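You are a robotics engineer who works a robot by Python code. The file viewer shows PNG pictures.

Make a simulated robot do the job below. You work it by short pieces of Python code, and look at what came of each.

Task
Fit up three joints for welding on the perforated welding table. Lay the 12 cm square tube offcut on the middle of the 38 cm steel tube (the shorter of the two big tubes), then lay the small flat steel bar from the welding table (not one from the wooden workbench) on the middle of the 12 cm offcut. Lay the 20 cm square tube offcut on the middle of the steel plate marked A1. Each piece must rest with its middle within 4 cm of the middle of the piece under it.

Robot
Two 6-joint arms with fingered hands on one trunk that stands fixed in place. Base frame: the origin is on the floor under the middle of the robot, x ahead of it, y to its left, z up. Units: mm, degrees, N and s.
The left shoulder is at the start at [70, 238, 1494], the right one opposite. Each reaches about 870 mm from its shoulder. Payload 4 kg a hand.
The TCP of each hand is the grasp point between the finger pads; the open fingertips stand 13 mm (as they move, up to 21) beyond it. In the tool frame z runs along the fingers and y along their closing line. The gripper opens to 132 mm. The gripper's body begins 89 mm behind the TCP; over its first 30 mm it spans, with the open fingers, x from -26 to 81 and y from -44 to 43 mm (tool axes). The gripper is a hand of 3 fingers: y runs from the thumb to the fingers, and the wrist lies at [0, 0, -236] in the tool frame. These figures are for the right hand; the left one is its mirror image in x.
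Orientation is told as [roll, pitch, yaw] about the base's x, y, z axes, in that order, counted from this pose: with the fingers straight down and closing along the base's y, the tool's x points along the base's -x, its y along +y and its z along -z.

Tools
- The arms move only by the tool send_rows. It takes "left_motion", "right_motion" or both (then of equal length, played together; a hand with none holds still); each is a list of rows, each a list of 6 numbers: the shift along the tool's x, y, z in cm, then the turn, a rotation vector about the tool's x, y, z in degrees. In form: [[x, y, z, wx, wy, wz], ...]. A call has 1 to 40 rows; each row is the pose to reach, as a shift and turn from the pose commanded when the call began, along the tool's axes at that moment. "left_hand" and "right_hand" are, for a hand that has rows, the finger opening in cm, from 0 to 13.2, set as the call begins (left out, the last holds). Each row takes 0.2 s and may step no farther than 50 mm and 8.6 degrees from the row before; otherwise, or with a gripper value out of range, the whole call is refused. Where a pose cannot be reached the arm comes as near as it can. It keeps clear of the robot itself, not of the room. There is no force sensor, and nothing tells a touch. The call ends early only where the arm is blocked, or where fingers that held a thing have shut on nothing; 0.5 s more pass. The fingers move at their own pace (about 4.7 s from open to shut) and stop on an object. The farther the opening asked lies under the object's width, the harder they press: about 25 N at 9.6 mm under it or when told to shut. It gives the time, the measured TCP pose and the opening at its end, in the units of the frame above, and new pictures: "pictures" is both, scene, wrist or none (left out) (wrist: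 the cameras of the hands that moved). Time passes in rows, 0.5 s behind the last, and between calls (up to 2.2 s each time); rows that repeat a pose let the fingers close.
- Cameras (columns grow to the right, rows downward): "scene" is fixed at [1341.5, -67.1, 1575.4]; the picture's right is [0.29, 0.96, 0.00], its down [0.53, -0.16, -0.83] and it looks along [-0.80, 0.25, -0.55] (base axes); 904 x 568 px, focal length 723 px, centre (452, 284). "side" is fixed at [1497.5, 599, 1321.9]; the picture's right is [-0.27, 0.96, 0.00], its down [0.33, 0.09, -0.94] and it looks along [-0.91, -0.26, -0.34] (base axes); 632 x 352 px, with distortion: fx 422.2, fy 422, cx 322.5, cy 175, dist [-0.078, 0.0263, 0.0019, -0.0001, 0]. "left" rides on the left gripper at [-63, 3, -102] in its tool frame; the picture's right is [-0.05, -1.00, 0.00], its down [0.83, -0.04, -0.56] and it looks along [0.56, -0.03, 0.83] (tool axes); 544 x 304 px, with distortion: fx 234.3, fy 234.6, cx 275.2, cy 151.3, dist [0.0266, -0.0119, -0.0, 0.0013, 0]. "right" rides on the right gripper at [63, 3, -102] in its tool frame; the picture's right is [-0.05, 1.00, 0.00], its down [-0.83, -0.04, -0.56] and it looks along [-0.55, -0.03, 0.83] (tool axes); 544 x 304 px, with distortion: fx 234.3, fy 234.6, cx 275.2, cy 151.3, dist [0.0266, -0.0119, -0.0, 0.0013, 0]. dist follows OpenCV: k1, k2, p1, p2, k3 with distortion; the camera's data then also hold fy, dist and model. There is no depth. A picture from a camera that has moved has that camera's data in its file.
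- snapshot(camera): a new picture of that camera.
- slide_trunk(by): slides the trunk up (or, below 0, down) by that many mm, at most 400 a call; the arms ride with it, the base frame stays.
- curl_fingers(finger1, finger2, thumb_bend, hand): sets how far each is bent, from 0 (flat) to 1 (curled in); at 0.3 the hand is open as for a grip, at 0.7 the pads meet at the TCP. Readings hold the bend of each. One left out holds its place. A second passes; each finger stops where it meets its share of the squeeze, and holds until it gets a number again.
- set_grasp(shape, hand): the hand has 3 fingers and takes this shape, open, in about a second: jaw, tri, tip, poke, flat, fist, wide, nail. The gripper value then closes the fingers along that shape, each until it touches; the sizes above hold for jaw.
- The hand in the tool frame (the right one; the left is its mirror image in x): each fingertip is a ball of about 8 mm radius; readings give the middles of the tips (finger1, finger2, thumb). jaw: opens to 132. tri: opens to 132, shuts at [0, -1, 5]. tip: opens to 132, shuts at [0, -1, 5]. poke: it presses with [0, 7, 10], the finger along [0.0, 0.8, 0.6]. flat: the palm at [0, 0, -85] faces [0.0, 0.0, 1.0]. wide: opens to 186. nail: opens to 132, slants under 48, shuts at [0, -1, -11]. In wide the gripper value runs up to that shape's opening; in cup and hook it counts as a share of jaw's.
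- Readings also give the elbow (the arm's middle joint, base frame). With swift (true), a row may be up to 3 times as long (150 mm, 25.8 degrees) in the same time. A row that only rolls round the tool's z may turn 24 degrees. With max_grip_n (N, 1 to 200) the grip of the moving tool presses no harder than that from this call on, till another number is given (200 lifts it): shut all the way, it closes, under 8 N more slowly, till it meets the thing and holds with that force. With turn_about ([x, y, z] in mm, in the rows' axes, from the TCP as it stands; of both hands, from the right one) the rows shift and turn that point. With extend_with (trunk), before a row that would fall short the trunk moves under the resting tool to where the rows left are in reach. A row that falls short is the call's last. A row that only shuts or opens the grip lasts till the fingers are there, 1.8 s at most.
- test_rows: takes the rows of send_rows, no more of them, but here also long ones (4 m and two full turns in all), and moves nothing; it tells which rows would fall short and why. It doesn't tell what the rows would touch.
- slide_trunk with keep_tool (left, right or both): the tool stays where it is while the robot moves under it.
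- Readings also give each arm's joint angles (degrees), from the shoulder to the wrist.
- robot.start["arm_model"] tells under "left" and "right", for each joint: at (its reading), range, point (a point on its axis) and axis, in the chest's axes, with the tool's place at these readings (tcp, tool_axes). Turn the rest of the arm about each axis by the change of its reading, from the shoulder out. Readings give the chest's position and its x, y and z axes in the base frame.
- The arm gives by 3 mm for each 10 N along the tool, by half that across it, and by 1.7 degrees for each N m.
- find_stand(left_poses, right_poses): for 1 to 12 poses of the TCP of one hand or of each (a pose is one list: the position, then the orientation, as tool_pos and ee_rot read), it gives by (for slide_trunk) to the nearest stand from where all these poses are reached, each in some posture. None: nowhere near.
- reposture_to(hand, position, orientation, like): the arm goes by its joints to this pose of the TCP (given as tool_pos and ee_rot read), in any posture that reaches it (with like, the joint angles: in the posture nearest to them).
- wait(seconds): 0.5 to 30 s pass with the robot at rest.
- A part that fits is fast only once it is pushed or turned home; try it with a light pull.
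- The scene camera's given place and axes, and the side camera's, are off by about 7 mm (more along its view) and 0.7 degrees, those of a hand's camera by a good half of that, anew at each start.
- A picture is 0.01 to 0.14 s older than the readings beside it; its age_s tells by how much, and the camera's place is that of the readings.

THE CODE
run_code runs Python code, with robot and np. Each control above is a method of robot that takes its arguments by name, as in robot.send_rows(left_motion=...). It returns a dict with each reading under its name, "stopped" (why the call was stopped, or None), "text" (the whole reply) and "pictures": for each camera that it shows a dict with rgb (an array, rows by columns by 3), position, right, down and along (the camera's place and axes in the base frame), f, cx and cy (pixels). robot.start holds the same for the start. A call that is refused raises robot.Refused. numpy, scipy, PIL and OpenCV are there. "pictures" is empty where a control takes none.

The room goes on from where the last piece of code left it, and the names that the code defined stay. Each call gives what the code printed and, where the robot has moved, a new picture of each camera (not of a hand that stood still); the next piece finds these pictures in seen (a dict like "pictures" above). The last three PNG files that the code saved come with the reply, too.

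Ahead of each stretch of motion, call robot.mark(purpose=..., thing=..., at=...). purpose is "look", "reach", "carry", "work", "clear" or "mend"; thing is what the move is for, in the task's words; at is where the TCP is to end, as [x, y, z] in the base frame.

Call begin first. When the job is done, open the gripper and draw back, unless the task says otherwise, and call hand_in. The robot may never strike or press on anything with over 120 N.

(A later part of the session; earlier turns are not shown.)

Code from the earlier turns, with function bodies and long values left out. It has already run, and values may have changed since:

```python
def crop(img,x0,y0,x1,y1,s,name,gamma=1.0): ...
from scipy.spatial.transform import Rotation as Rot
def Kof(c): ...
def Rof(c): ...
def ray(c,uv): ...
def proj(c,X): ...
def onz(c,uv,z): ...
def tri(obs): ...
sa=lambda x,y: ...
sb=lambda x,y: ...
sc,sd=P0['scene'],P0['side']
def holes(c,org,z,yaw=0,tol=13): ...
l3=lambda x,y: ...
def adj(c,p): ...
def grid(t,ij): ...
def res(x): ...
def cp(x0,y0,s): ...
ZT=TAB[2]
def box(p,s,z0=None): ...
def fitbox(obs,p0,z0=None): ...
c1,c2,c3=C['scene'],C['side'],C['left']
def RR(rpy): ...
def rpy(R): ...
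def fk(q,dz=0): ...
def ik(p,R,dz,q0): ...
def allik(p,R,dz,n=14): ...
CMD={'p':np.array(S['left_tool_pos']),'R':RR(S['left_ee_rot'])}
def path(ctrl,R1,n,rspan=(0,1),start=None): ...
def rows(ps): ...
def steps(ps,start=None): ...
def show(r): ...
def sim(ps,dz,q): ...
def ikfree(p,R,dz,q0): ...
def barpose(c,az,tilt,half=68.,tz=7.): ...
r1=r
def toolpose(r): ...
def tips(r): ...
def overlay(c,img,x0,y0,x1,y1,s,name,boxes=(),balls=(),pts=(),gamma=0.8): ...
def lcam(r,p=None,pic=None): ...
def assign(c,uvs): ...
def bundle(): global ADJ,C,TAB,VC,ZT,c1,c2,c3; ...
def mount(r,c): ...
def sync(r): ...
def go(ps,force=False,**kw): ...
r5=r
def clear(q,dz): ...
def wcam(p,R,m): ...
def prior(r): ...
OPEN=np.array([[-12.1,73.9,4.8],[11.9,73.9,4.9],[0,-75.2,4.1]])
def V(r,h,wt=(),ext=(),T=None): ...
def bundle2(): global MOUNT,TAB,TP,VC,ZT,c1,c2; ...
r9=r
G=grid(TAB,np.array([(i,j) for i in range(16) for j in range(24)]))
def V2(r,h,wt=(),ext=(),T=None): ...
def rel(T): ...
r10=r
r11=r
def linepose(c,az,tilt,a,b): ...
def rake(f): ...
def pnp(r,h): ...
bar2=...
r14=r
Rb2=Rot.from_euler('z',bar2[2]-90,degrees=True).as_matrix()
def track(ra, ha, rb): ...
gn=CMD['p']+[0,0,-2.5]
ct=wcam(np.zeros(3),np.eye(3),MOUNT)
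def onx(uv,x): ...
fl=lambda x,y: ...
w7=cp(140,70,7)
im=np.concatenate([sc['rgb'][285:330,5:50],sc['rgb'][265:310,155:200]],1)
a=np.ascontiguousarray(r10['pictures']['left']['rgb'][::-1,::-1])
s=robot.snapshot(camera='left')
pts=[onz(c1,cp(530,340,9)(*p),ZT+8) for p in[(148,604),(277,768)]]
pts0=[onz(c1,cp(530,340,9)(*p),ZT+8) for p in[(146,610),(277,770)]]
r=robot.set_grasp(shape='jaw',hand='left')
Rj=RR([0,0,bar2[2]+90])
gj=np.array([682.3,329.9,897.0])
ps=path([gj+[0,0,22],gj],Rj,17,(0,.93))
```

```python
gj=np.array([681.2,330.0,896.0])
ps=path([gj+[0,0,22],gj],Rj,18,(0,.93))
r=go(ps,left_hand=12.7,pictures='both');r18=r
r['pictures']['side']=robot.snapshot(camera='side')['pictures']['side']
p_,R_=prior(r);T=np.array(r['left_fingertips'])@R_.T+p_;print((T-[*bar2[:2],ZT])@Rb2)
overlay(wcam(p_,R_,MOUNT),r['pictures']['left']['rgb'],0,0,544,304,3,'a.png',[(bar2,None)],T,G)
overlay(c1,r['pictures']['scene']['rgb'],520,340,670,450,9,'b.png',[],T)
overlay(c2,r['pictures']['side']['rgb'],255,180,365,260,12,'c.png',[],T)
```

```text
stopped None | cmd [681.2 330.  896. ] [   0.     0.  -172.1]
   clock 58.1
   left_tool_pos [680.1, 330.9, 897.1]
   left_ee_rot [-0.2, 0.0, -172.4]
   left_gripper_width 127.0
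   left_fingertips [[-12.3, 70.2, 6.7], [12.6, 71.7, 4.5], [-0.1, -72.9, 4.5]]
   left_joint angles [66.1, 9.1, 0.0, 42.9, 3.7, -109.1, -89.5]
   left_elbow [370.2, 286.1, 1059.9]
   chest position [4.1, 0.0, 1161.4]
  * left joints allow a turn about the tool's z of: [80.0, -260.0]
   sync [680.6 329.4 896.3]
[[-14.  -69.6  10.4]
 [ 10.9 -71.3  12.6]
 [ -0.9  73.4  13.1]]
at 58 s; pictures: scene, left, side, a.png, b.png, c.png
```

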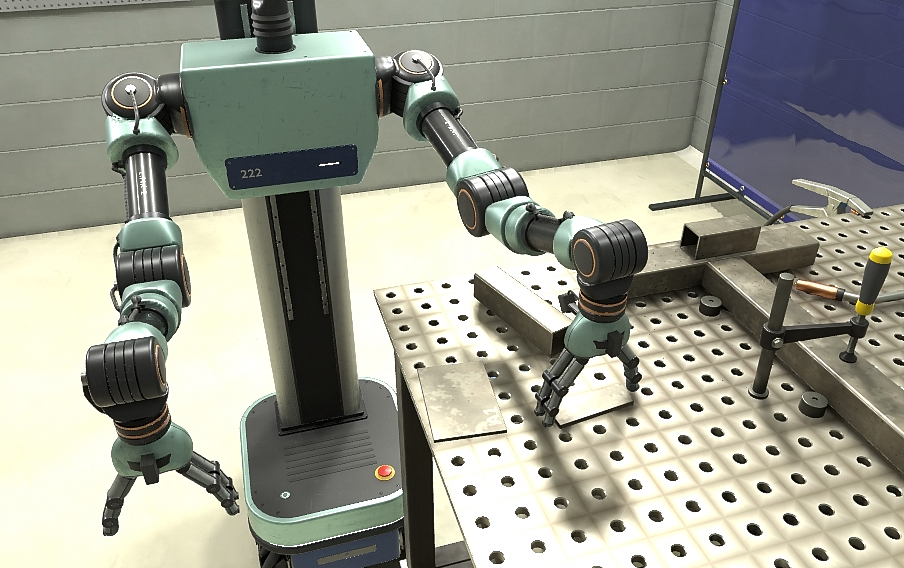

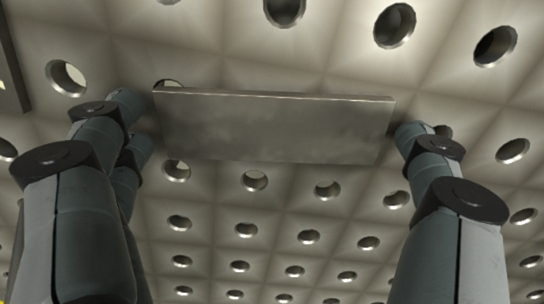

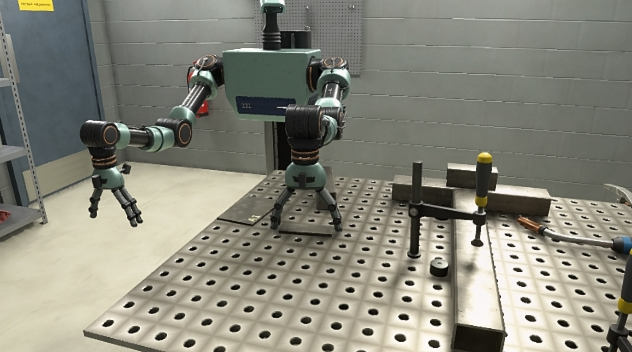

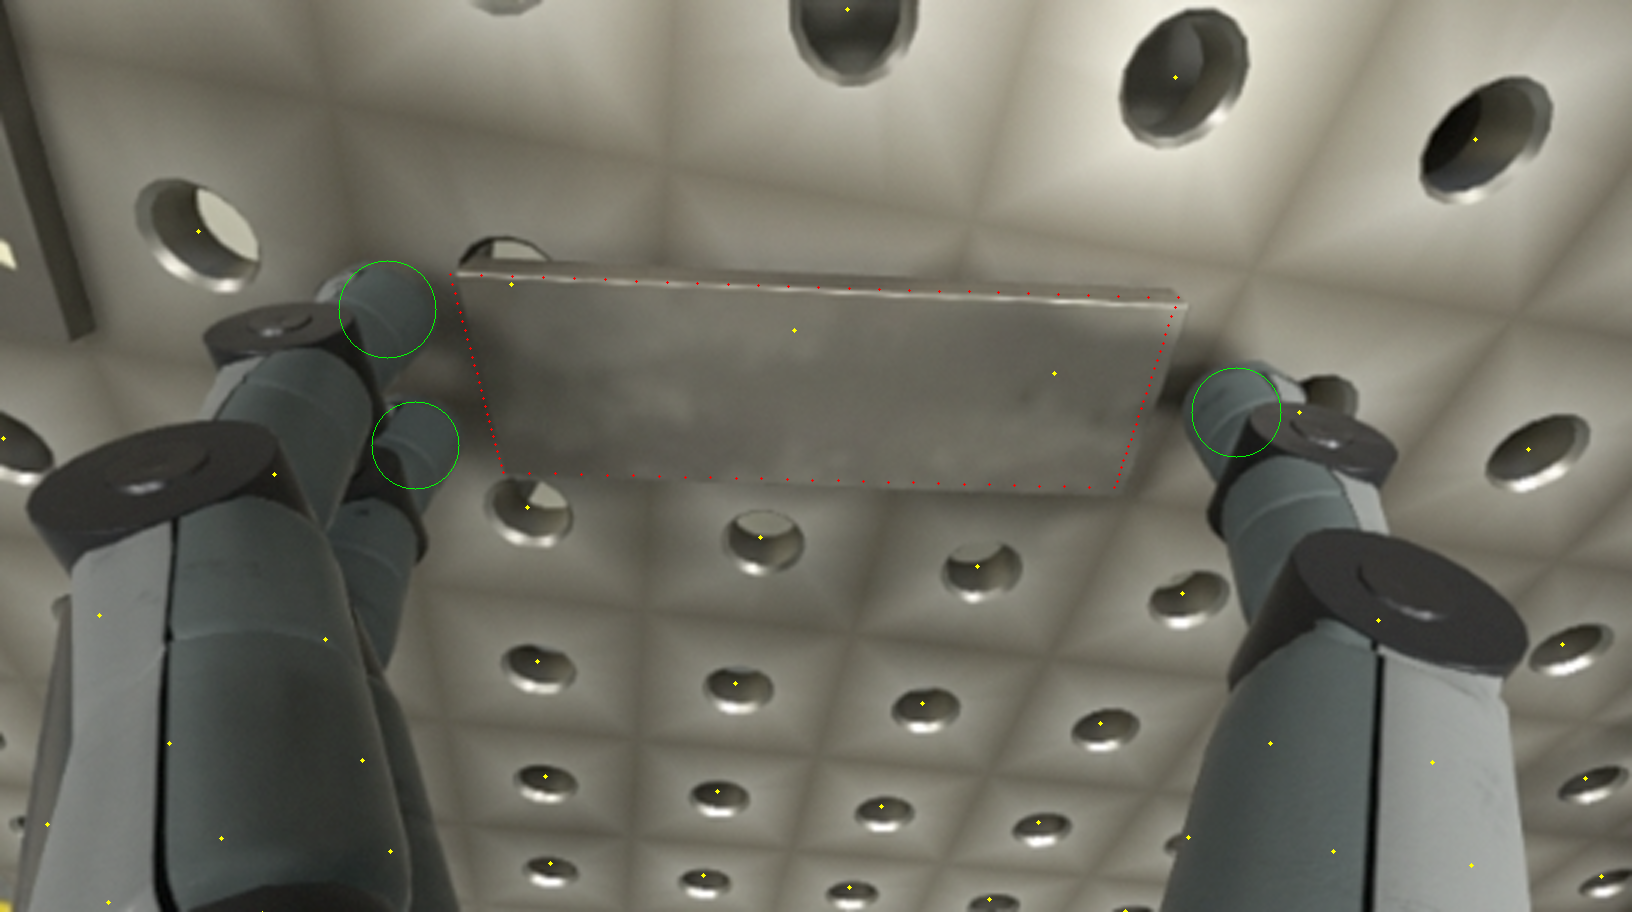

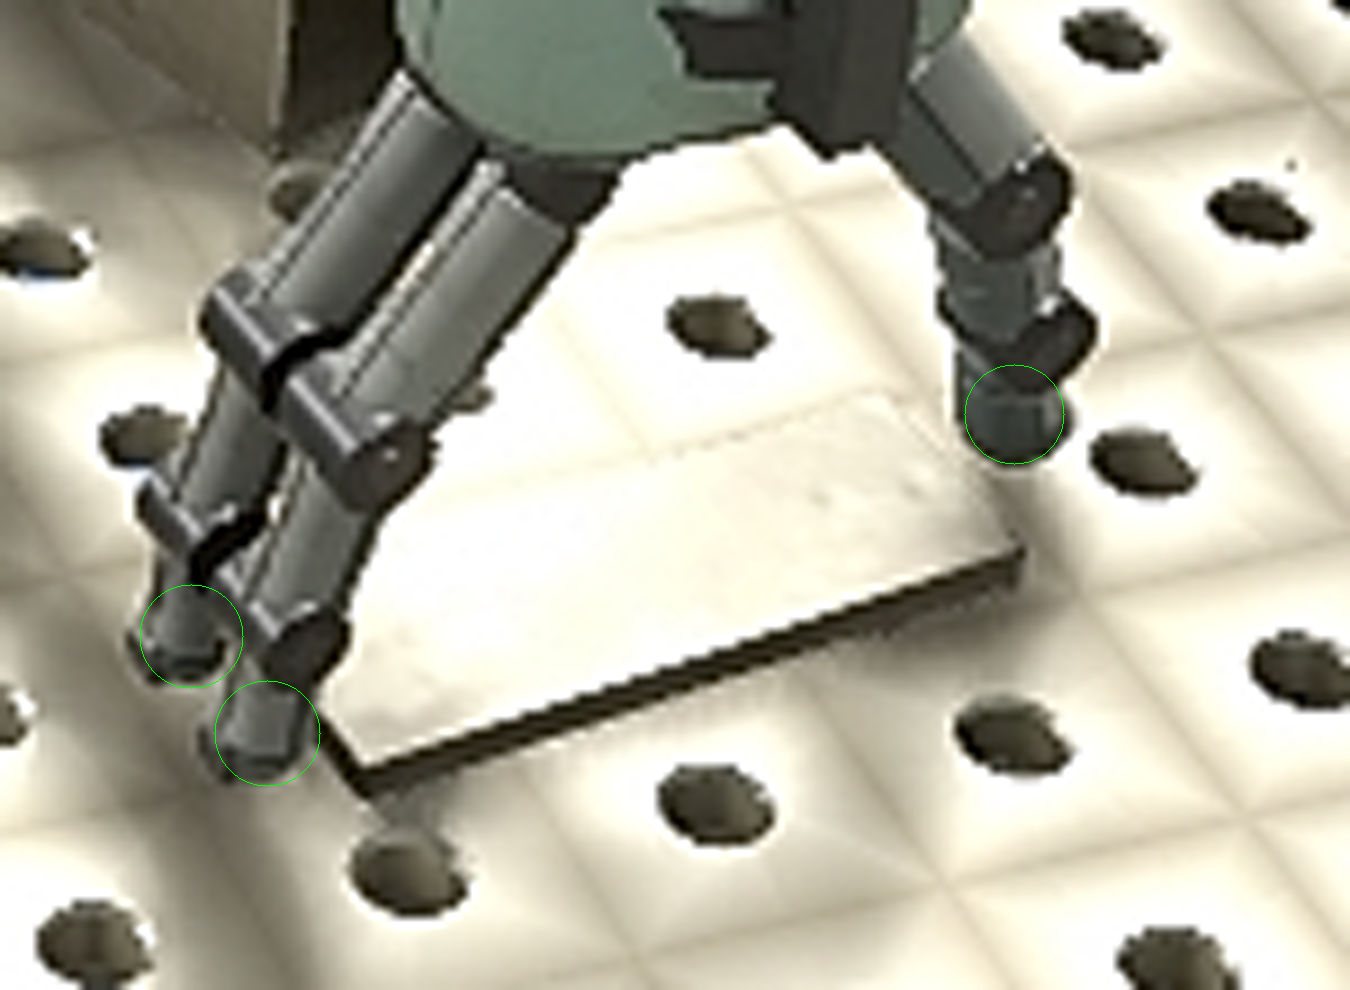

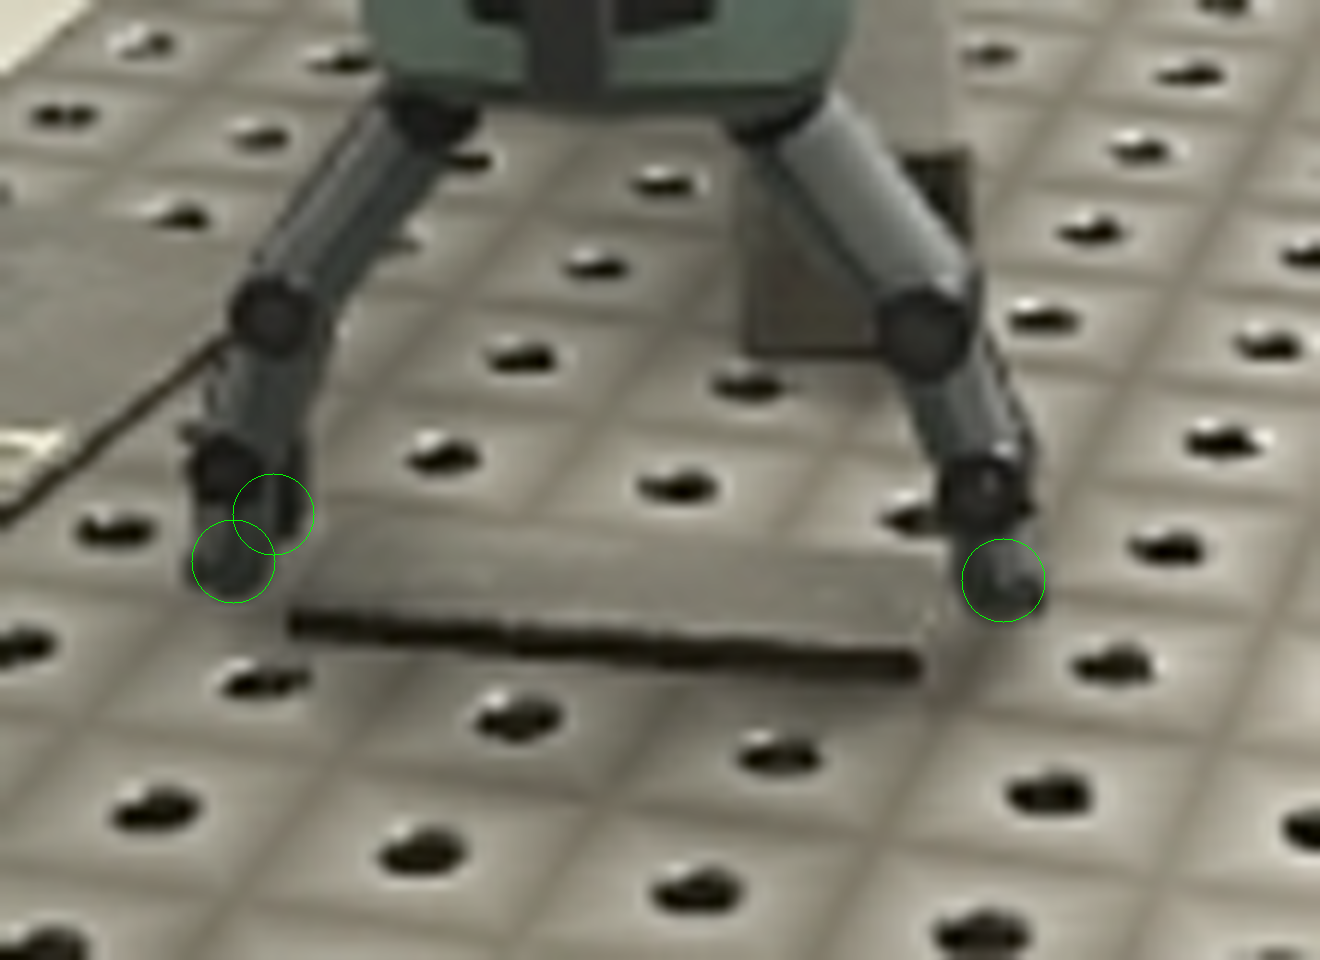

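```python
h18=[(198,236),(1184,80),(1486,142),(529,511),(763,542),(982,570),(1188,599),(1537,453),(538,668),(738,690),(926,710),(1106,730),(545,783),(719,798),(884,814),(1042,829),(1571,649)]
p18,R18=pnp(r18,h18);cw=wcam(p18,R18,MOUNT)
N=cp(520,340,9)
bar3=fitbox([(c1,(-1,-1,1),N(366,768)),(c1,(-1,-1,0),N(364,802)),(c1,(1,-1,1),N(1026,545)),(c1,(1,-1,0),N(1020,578)),(cw,(-1,1,1),l3(456,272)),(cw,(1,1,1),l3(1187,305)),(cw,(1,-1,1),l3(1122,494)),(cw,(1,1,0),l3(1175,289))],bar2)
Rb3=Rot.from_euler('z',bar3[2]-90,degrees=True).as_matrix()
TJ=np.array([[-12,71.3,5],[12,71.3,5],[0,-72.6,4.2]])
T=(TJ@R18.T+p18-[*bar3[:2],ZT])@Rb3;print(T)
mid=(T[0]+T[1])/4+T[2]/2
gj=CMD['p']-Rb3@[mid[0],mid[1]-.5,12]
robot.mark(purpose='reach',thing='small flat steel bar',at=[681,330,891])
r=go(path([gj],RR([0,0,bar3[2]+90.2]),4),left_hand=12.3,pictures='both');r19=r
h19=track(r18,h18,r19);print(len(h19));p19,R_=pnp(r19,h19);print('moved',p19-p18)
print((np.array(r['left_fingertips'])@R_.T+p19-[*bar3[:2],ZT])@Rb3)
def both(r,name):
    a=r['pictures']['left']['rgb'];crop(np.concatenate([a[75:185,95:195],a[75:185,350:450]],1),0,0,200,110,8,name,.6)
both(r,'a.png');crop(r['pictures']['scene']['rgb'],520,340,670,450,9,'b.png',.8)
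```

```text
pnp [-0.2 -0.9 -1.2  0.   0.2  0. ] res 1.2325606932483848
[681.7 330.1  97.3 119.7  39.2   7.1] res 0.9962065524963464
[[-13.3 -72.5  10.9]
 [ 10.7 -72.4  10.8]
 [ -2.2  71.4  12.3]]
stopped None | cmd [682.8 331.2 884. ] [   0.     0.  -172.5]
   clock 59.4
   left_tool_pos [681.9, 331.4, 892.9]
   left_ee_rot [0.2, 0.2, -173.0]
   left_gripper_width 121.7
   left_fingertips [[-11.4, 68.8, 5.4], [12.6, 67.8, 6.4], [0.0, -68.4, 5.0]]
   left_joint angles [66.5, 9.3, 0.0, 40.7, 4.0, -107.2, -90.2]
   left_elbow [370.4, 288.2, 1063.1]
   chest position [1.2, 0.3, 1162.2]
  * left joints allow a turn about the tool's z of: [80.0, -260.0]
   sync [682.1 330.9 883.9]
pnp [-0.2 -0.9 -1.2  0.   0.2  0. ] res 1.2325606932483848
16
pnp [-1.1 -0.9 -1.7  0.1  0.2  0.1] res 1.5323454289720075
moved [ 1.   0.6 -4.1]
[[-12.2 -69.5   6.7]
 [ 11.8 -68.6   5.7]
 [ -0.5  67.7   6.9]]
at 59 s; pictures: scene, left, side, a.png, b.png
```

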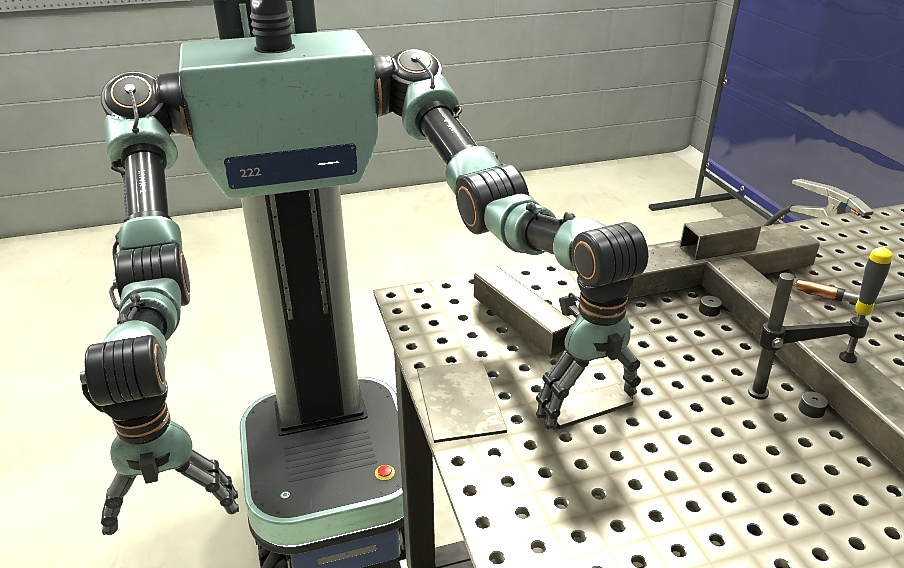

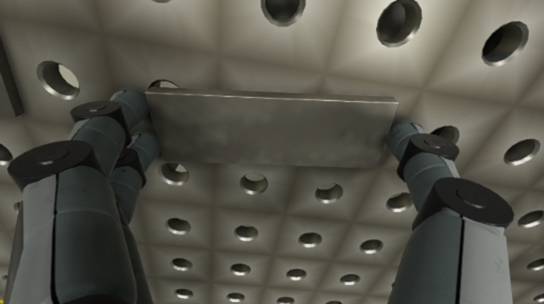

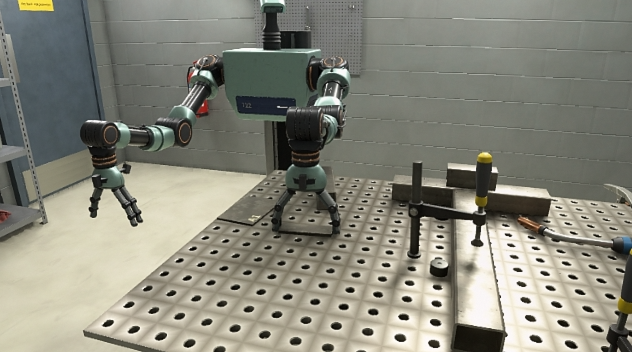

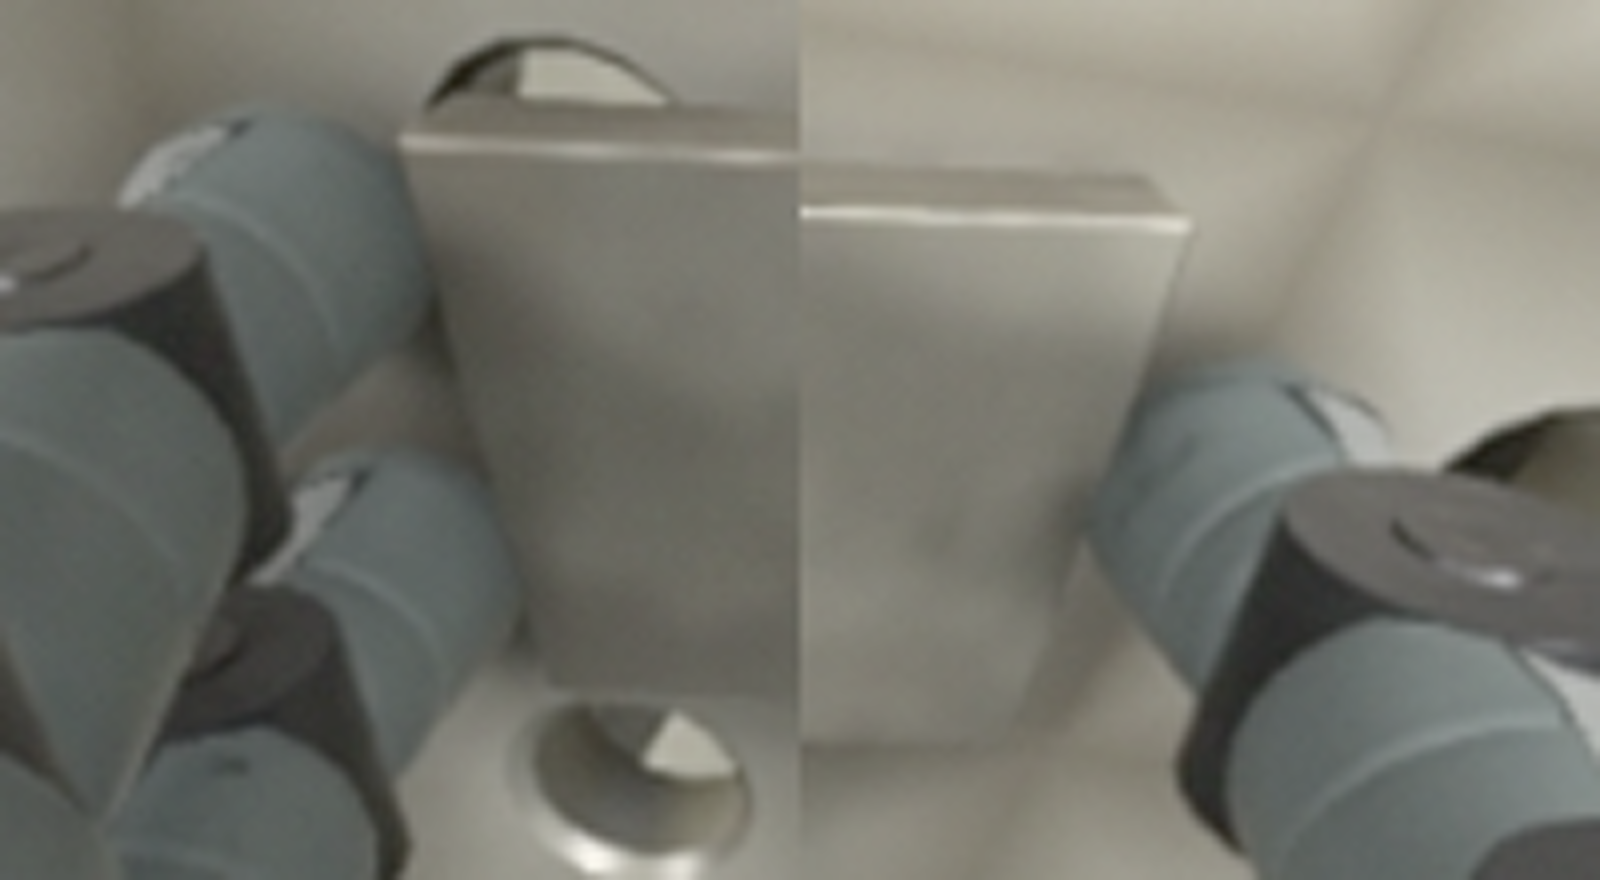

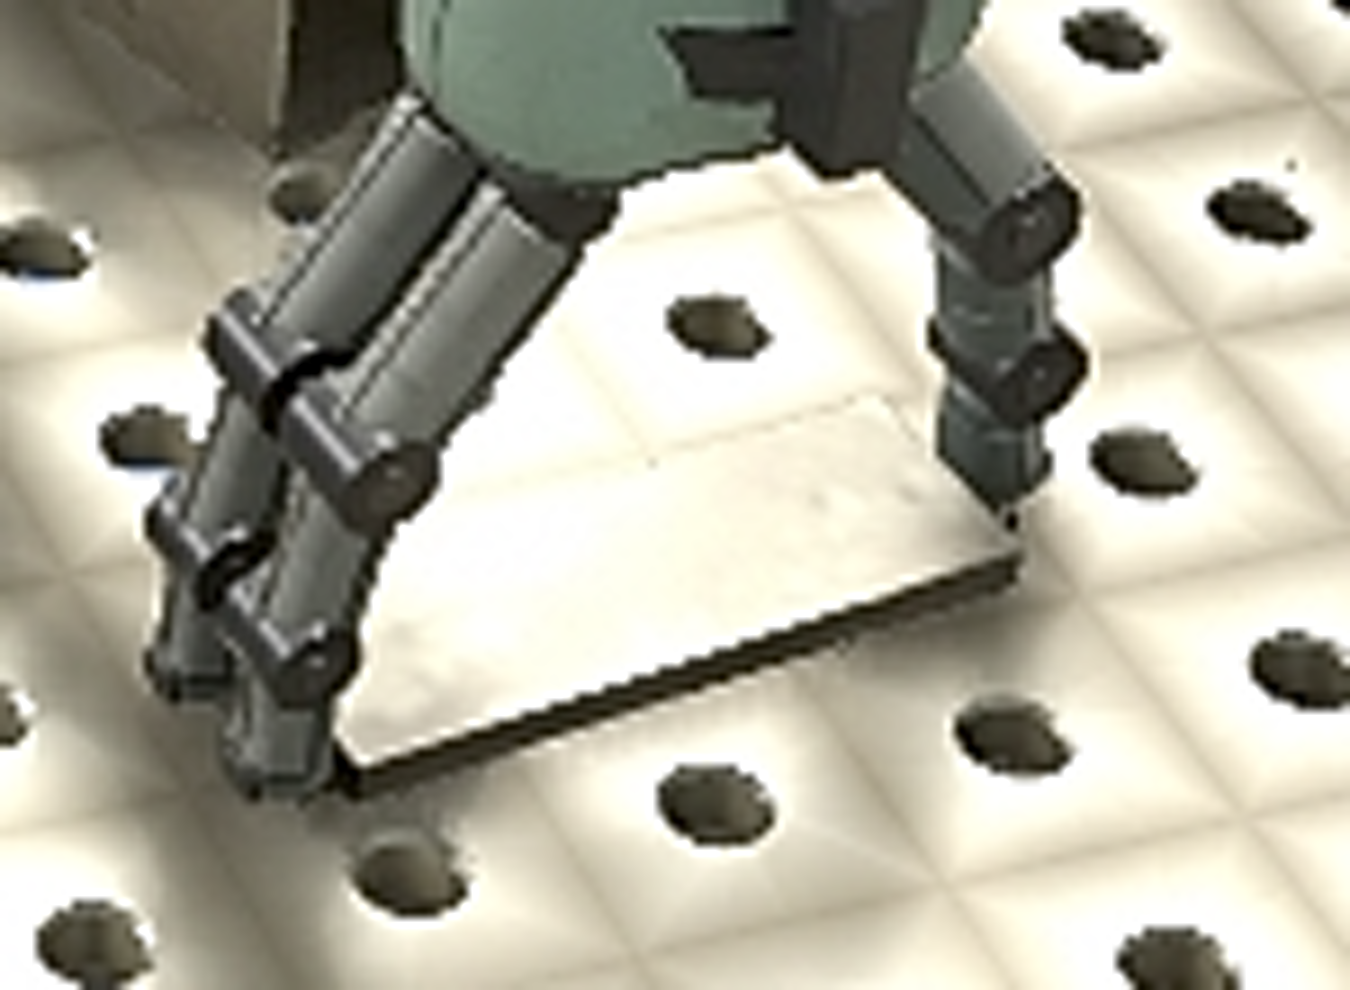

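```python
r=go([(CMD['p'],CMD['R'])]*4,left_hand=0,max_grip_n=200,pictures='both');r20=r
h20=track(r18,h18,r20);p20,R_=pnp(r20,h20);print('moved',p20-p19,r['left_bend'])
print((np.array(r['left_fingertips'])@R_.T+p20-[*bar3[:2],ZT])@Rb3)
both(r,'a.png');crop(r['pictures']['scene']['rgb'],520,340,670,450,9,'b.png',.8)
```

```text
stopped None | cmd [682.8 331.2 884. ] [   0.     0.  -172.5]
   clock 60.5
   left_tool_pos [681.8, 329.9, 893.4]
   left_ee_rot [0.2, 0.3, -173.1]
   left_gripper_width 116.8
   left_fingertips [[-12.4, 66.0, 6.4], [11.9, 66.3, 5.8], [-0.3, -64.9, 4.5]]
   left_joint angles [66.7, 9.3, 0.0, 40.6, 4.0, -107.1, -90.3]
   left_elbow [370.4, 288.2, 1063.1]
   chest position [1.7, 0.2, 1162.1]
  * left joints allow a turn about the tool's z of: [80.0, -260.0]
   sync [682.9 331.4 883.8]
pnp [-0.2 -0.9 -1.2  0.   0.2  0. ] res 1.2325606932483848
pnp [ 0.2 -0.5 -1.4  0.   0.1  0.1] res 1.171890455955122
moved [ 1.1 -0.5  0.5] [0.35, 0.35, 0.35]
[[-12.3 -67.3   6.3]
 [ 11.9 -67.7   7. ]
 [  0.4  63.6   7.8]]
at 61 s; pictures: scene, left, side, a.png, b.png
```

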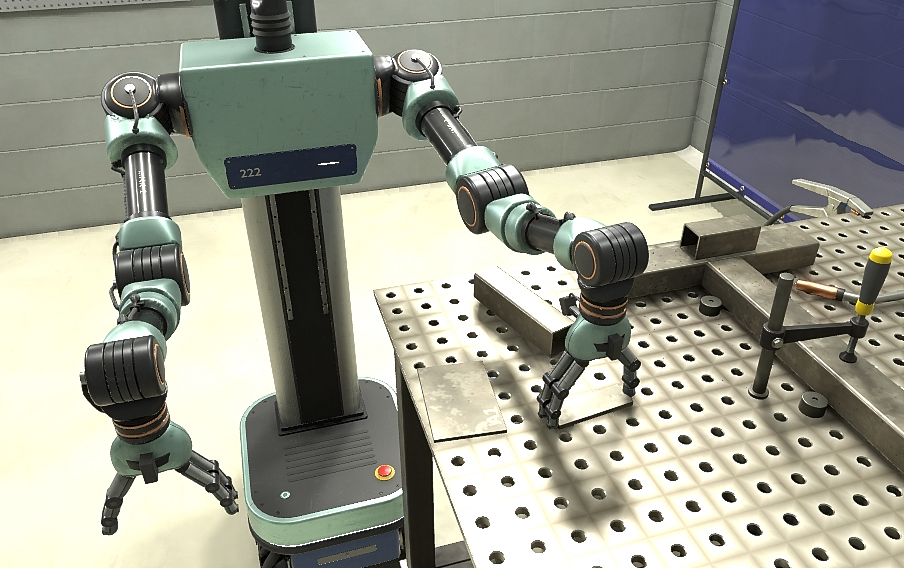

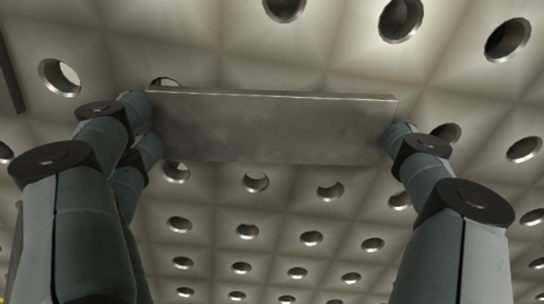

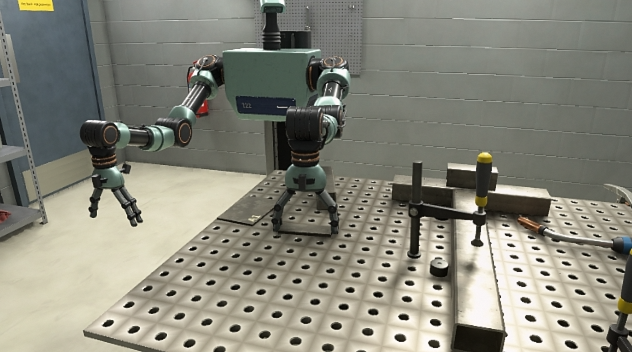

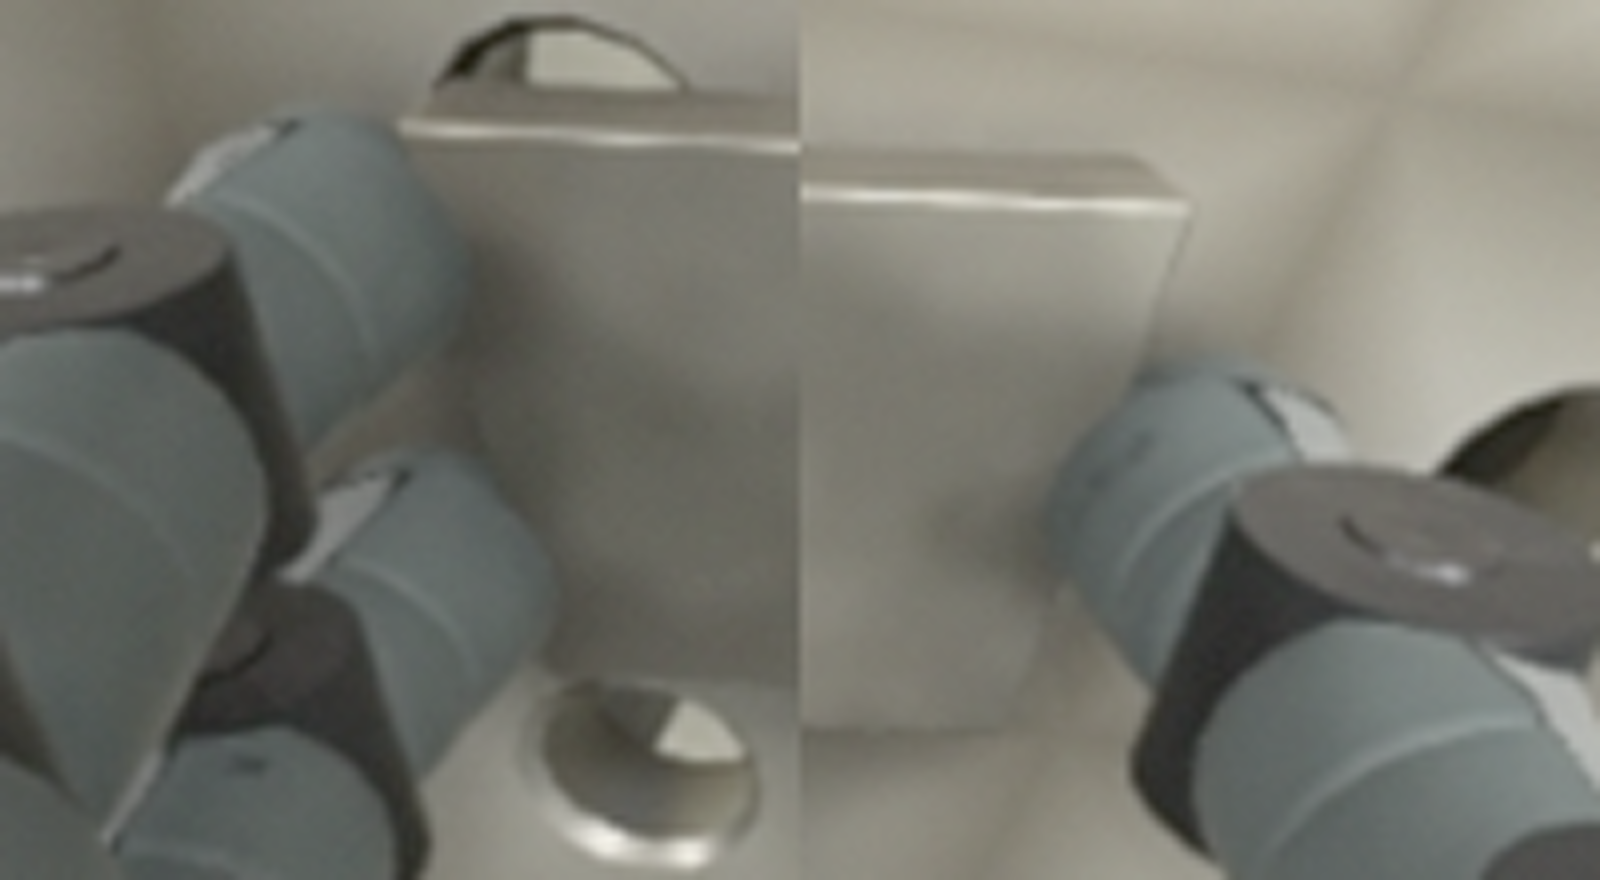

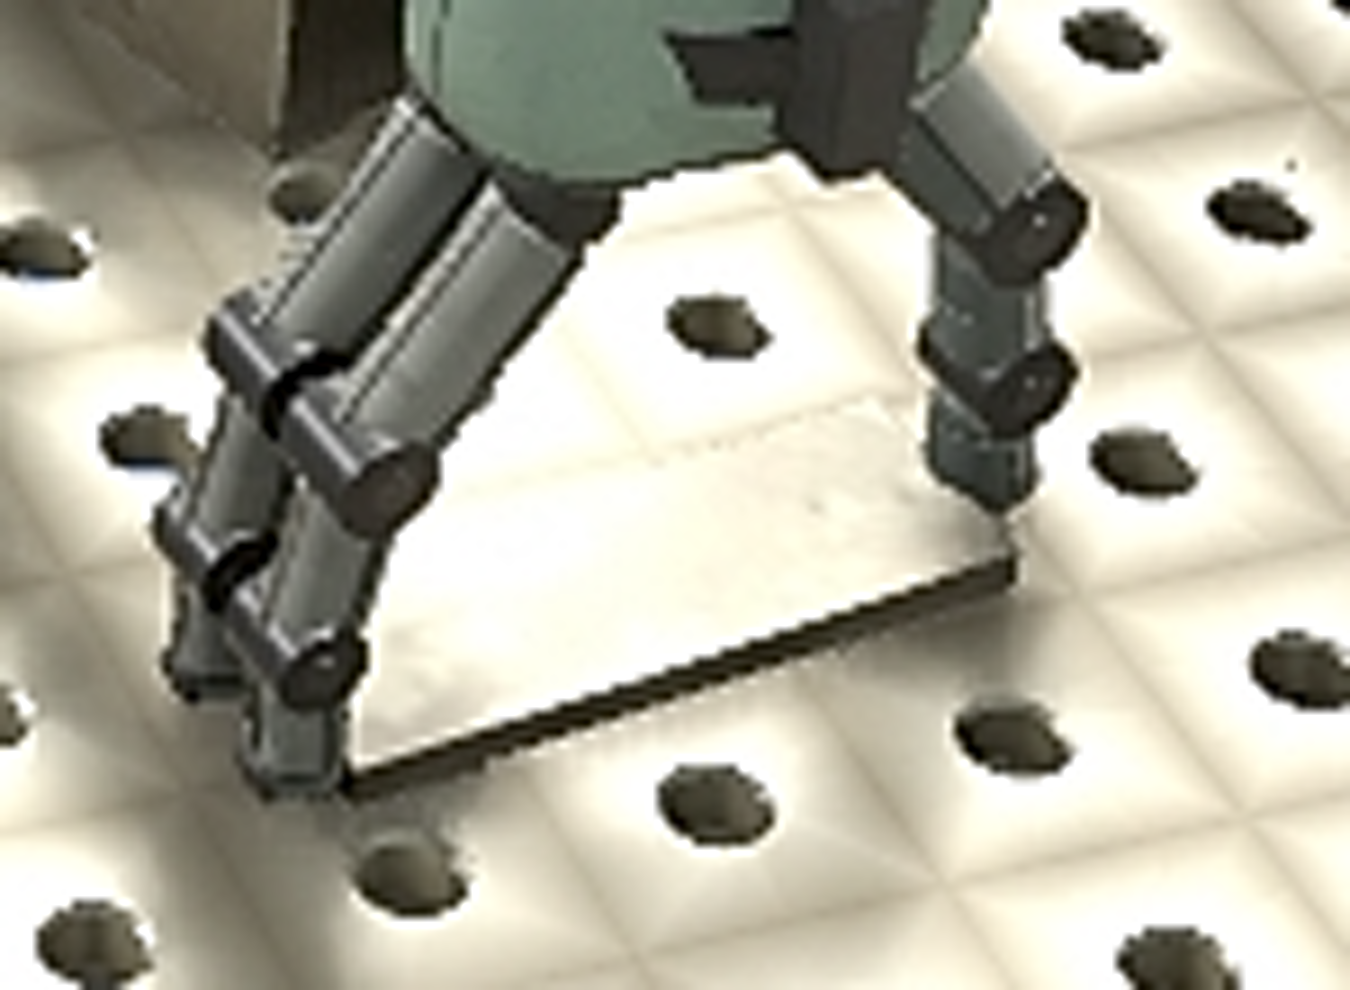

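```python
robot.mark(purpose='carry',thing='small flat steel bar',at=[433,690,994])
r=go(path([CMD['p']+[0,0,22]],CMD['R'],5),pictures='both');r21=r
both(r,'a.png');crop(r['pictures']['scene']['rgb'],520,340,670,450,9,'b.png',.8)
```

```text
stopped stopped in row 5 (left hand): the held thing left the tool; the commanded pose is now the measured one | cmd [682.8 331.2 906. ] [   0.     0.  -172.5]
   clock 62.0
   left_tool_pos [681.7, 331.2, 906.7]
   left_ee_rot [-0.1, -0.1, -172.9]
   left_gripper_width 50.1
   left_fingertips [[-12.1, 35.9, 5.5], [12.3, 36.9, 5.7], [-0.8, -32.8, 4.4]]
   left_joint angles [67.4, 9.3, 0.0, 41.8, 3.7, -109.4, -90.2]
   left_elbow [371.7, 288.8, 1067.8]
   chest position [4.8, 0.1, 1162.5]
  * left joints allow a turn about the tool's z of: [80.0, -260.0]
  * stopped in row 5 (left hand): the held thing left the tool; the commanded pose is now the measured one
   sync [682.6 330.9 905.6]
at 62 s; pictures: scene, left, side, a.png, b.png
```

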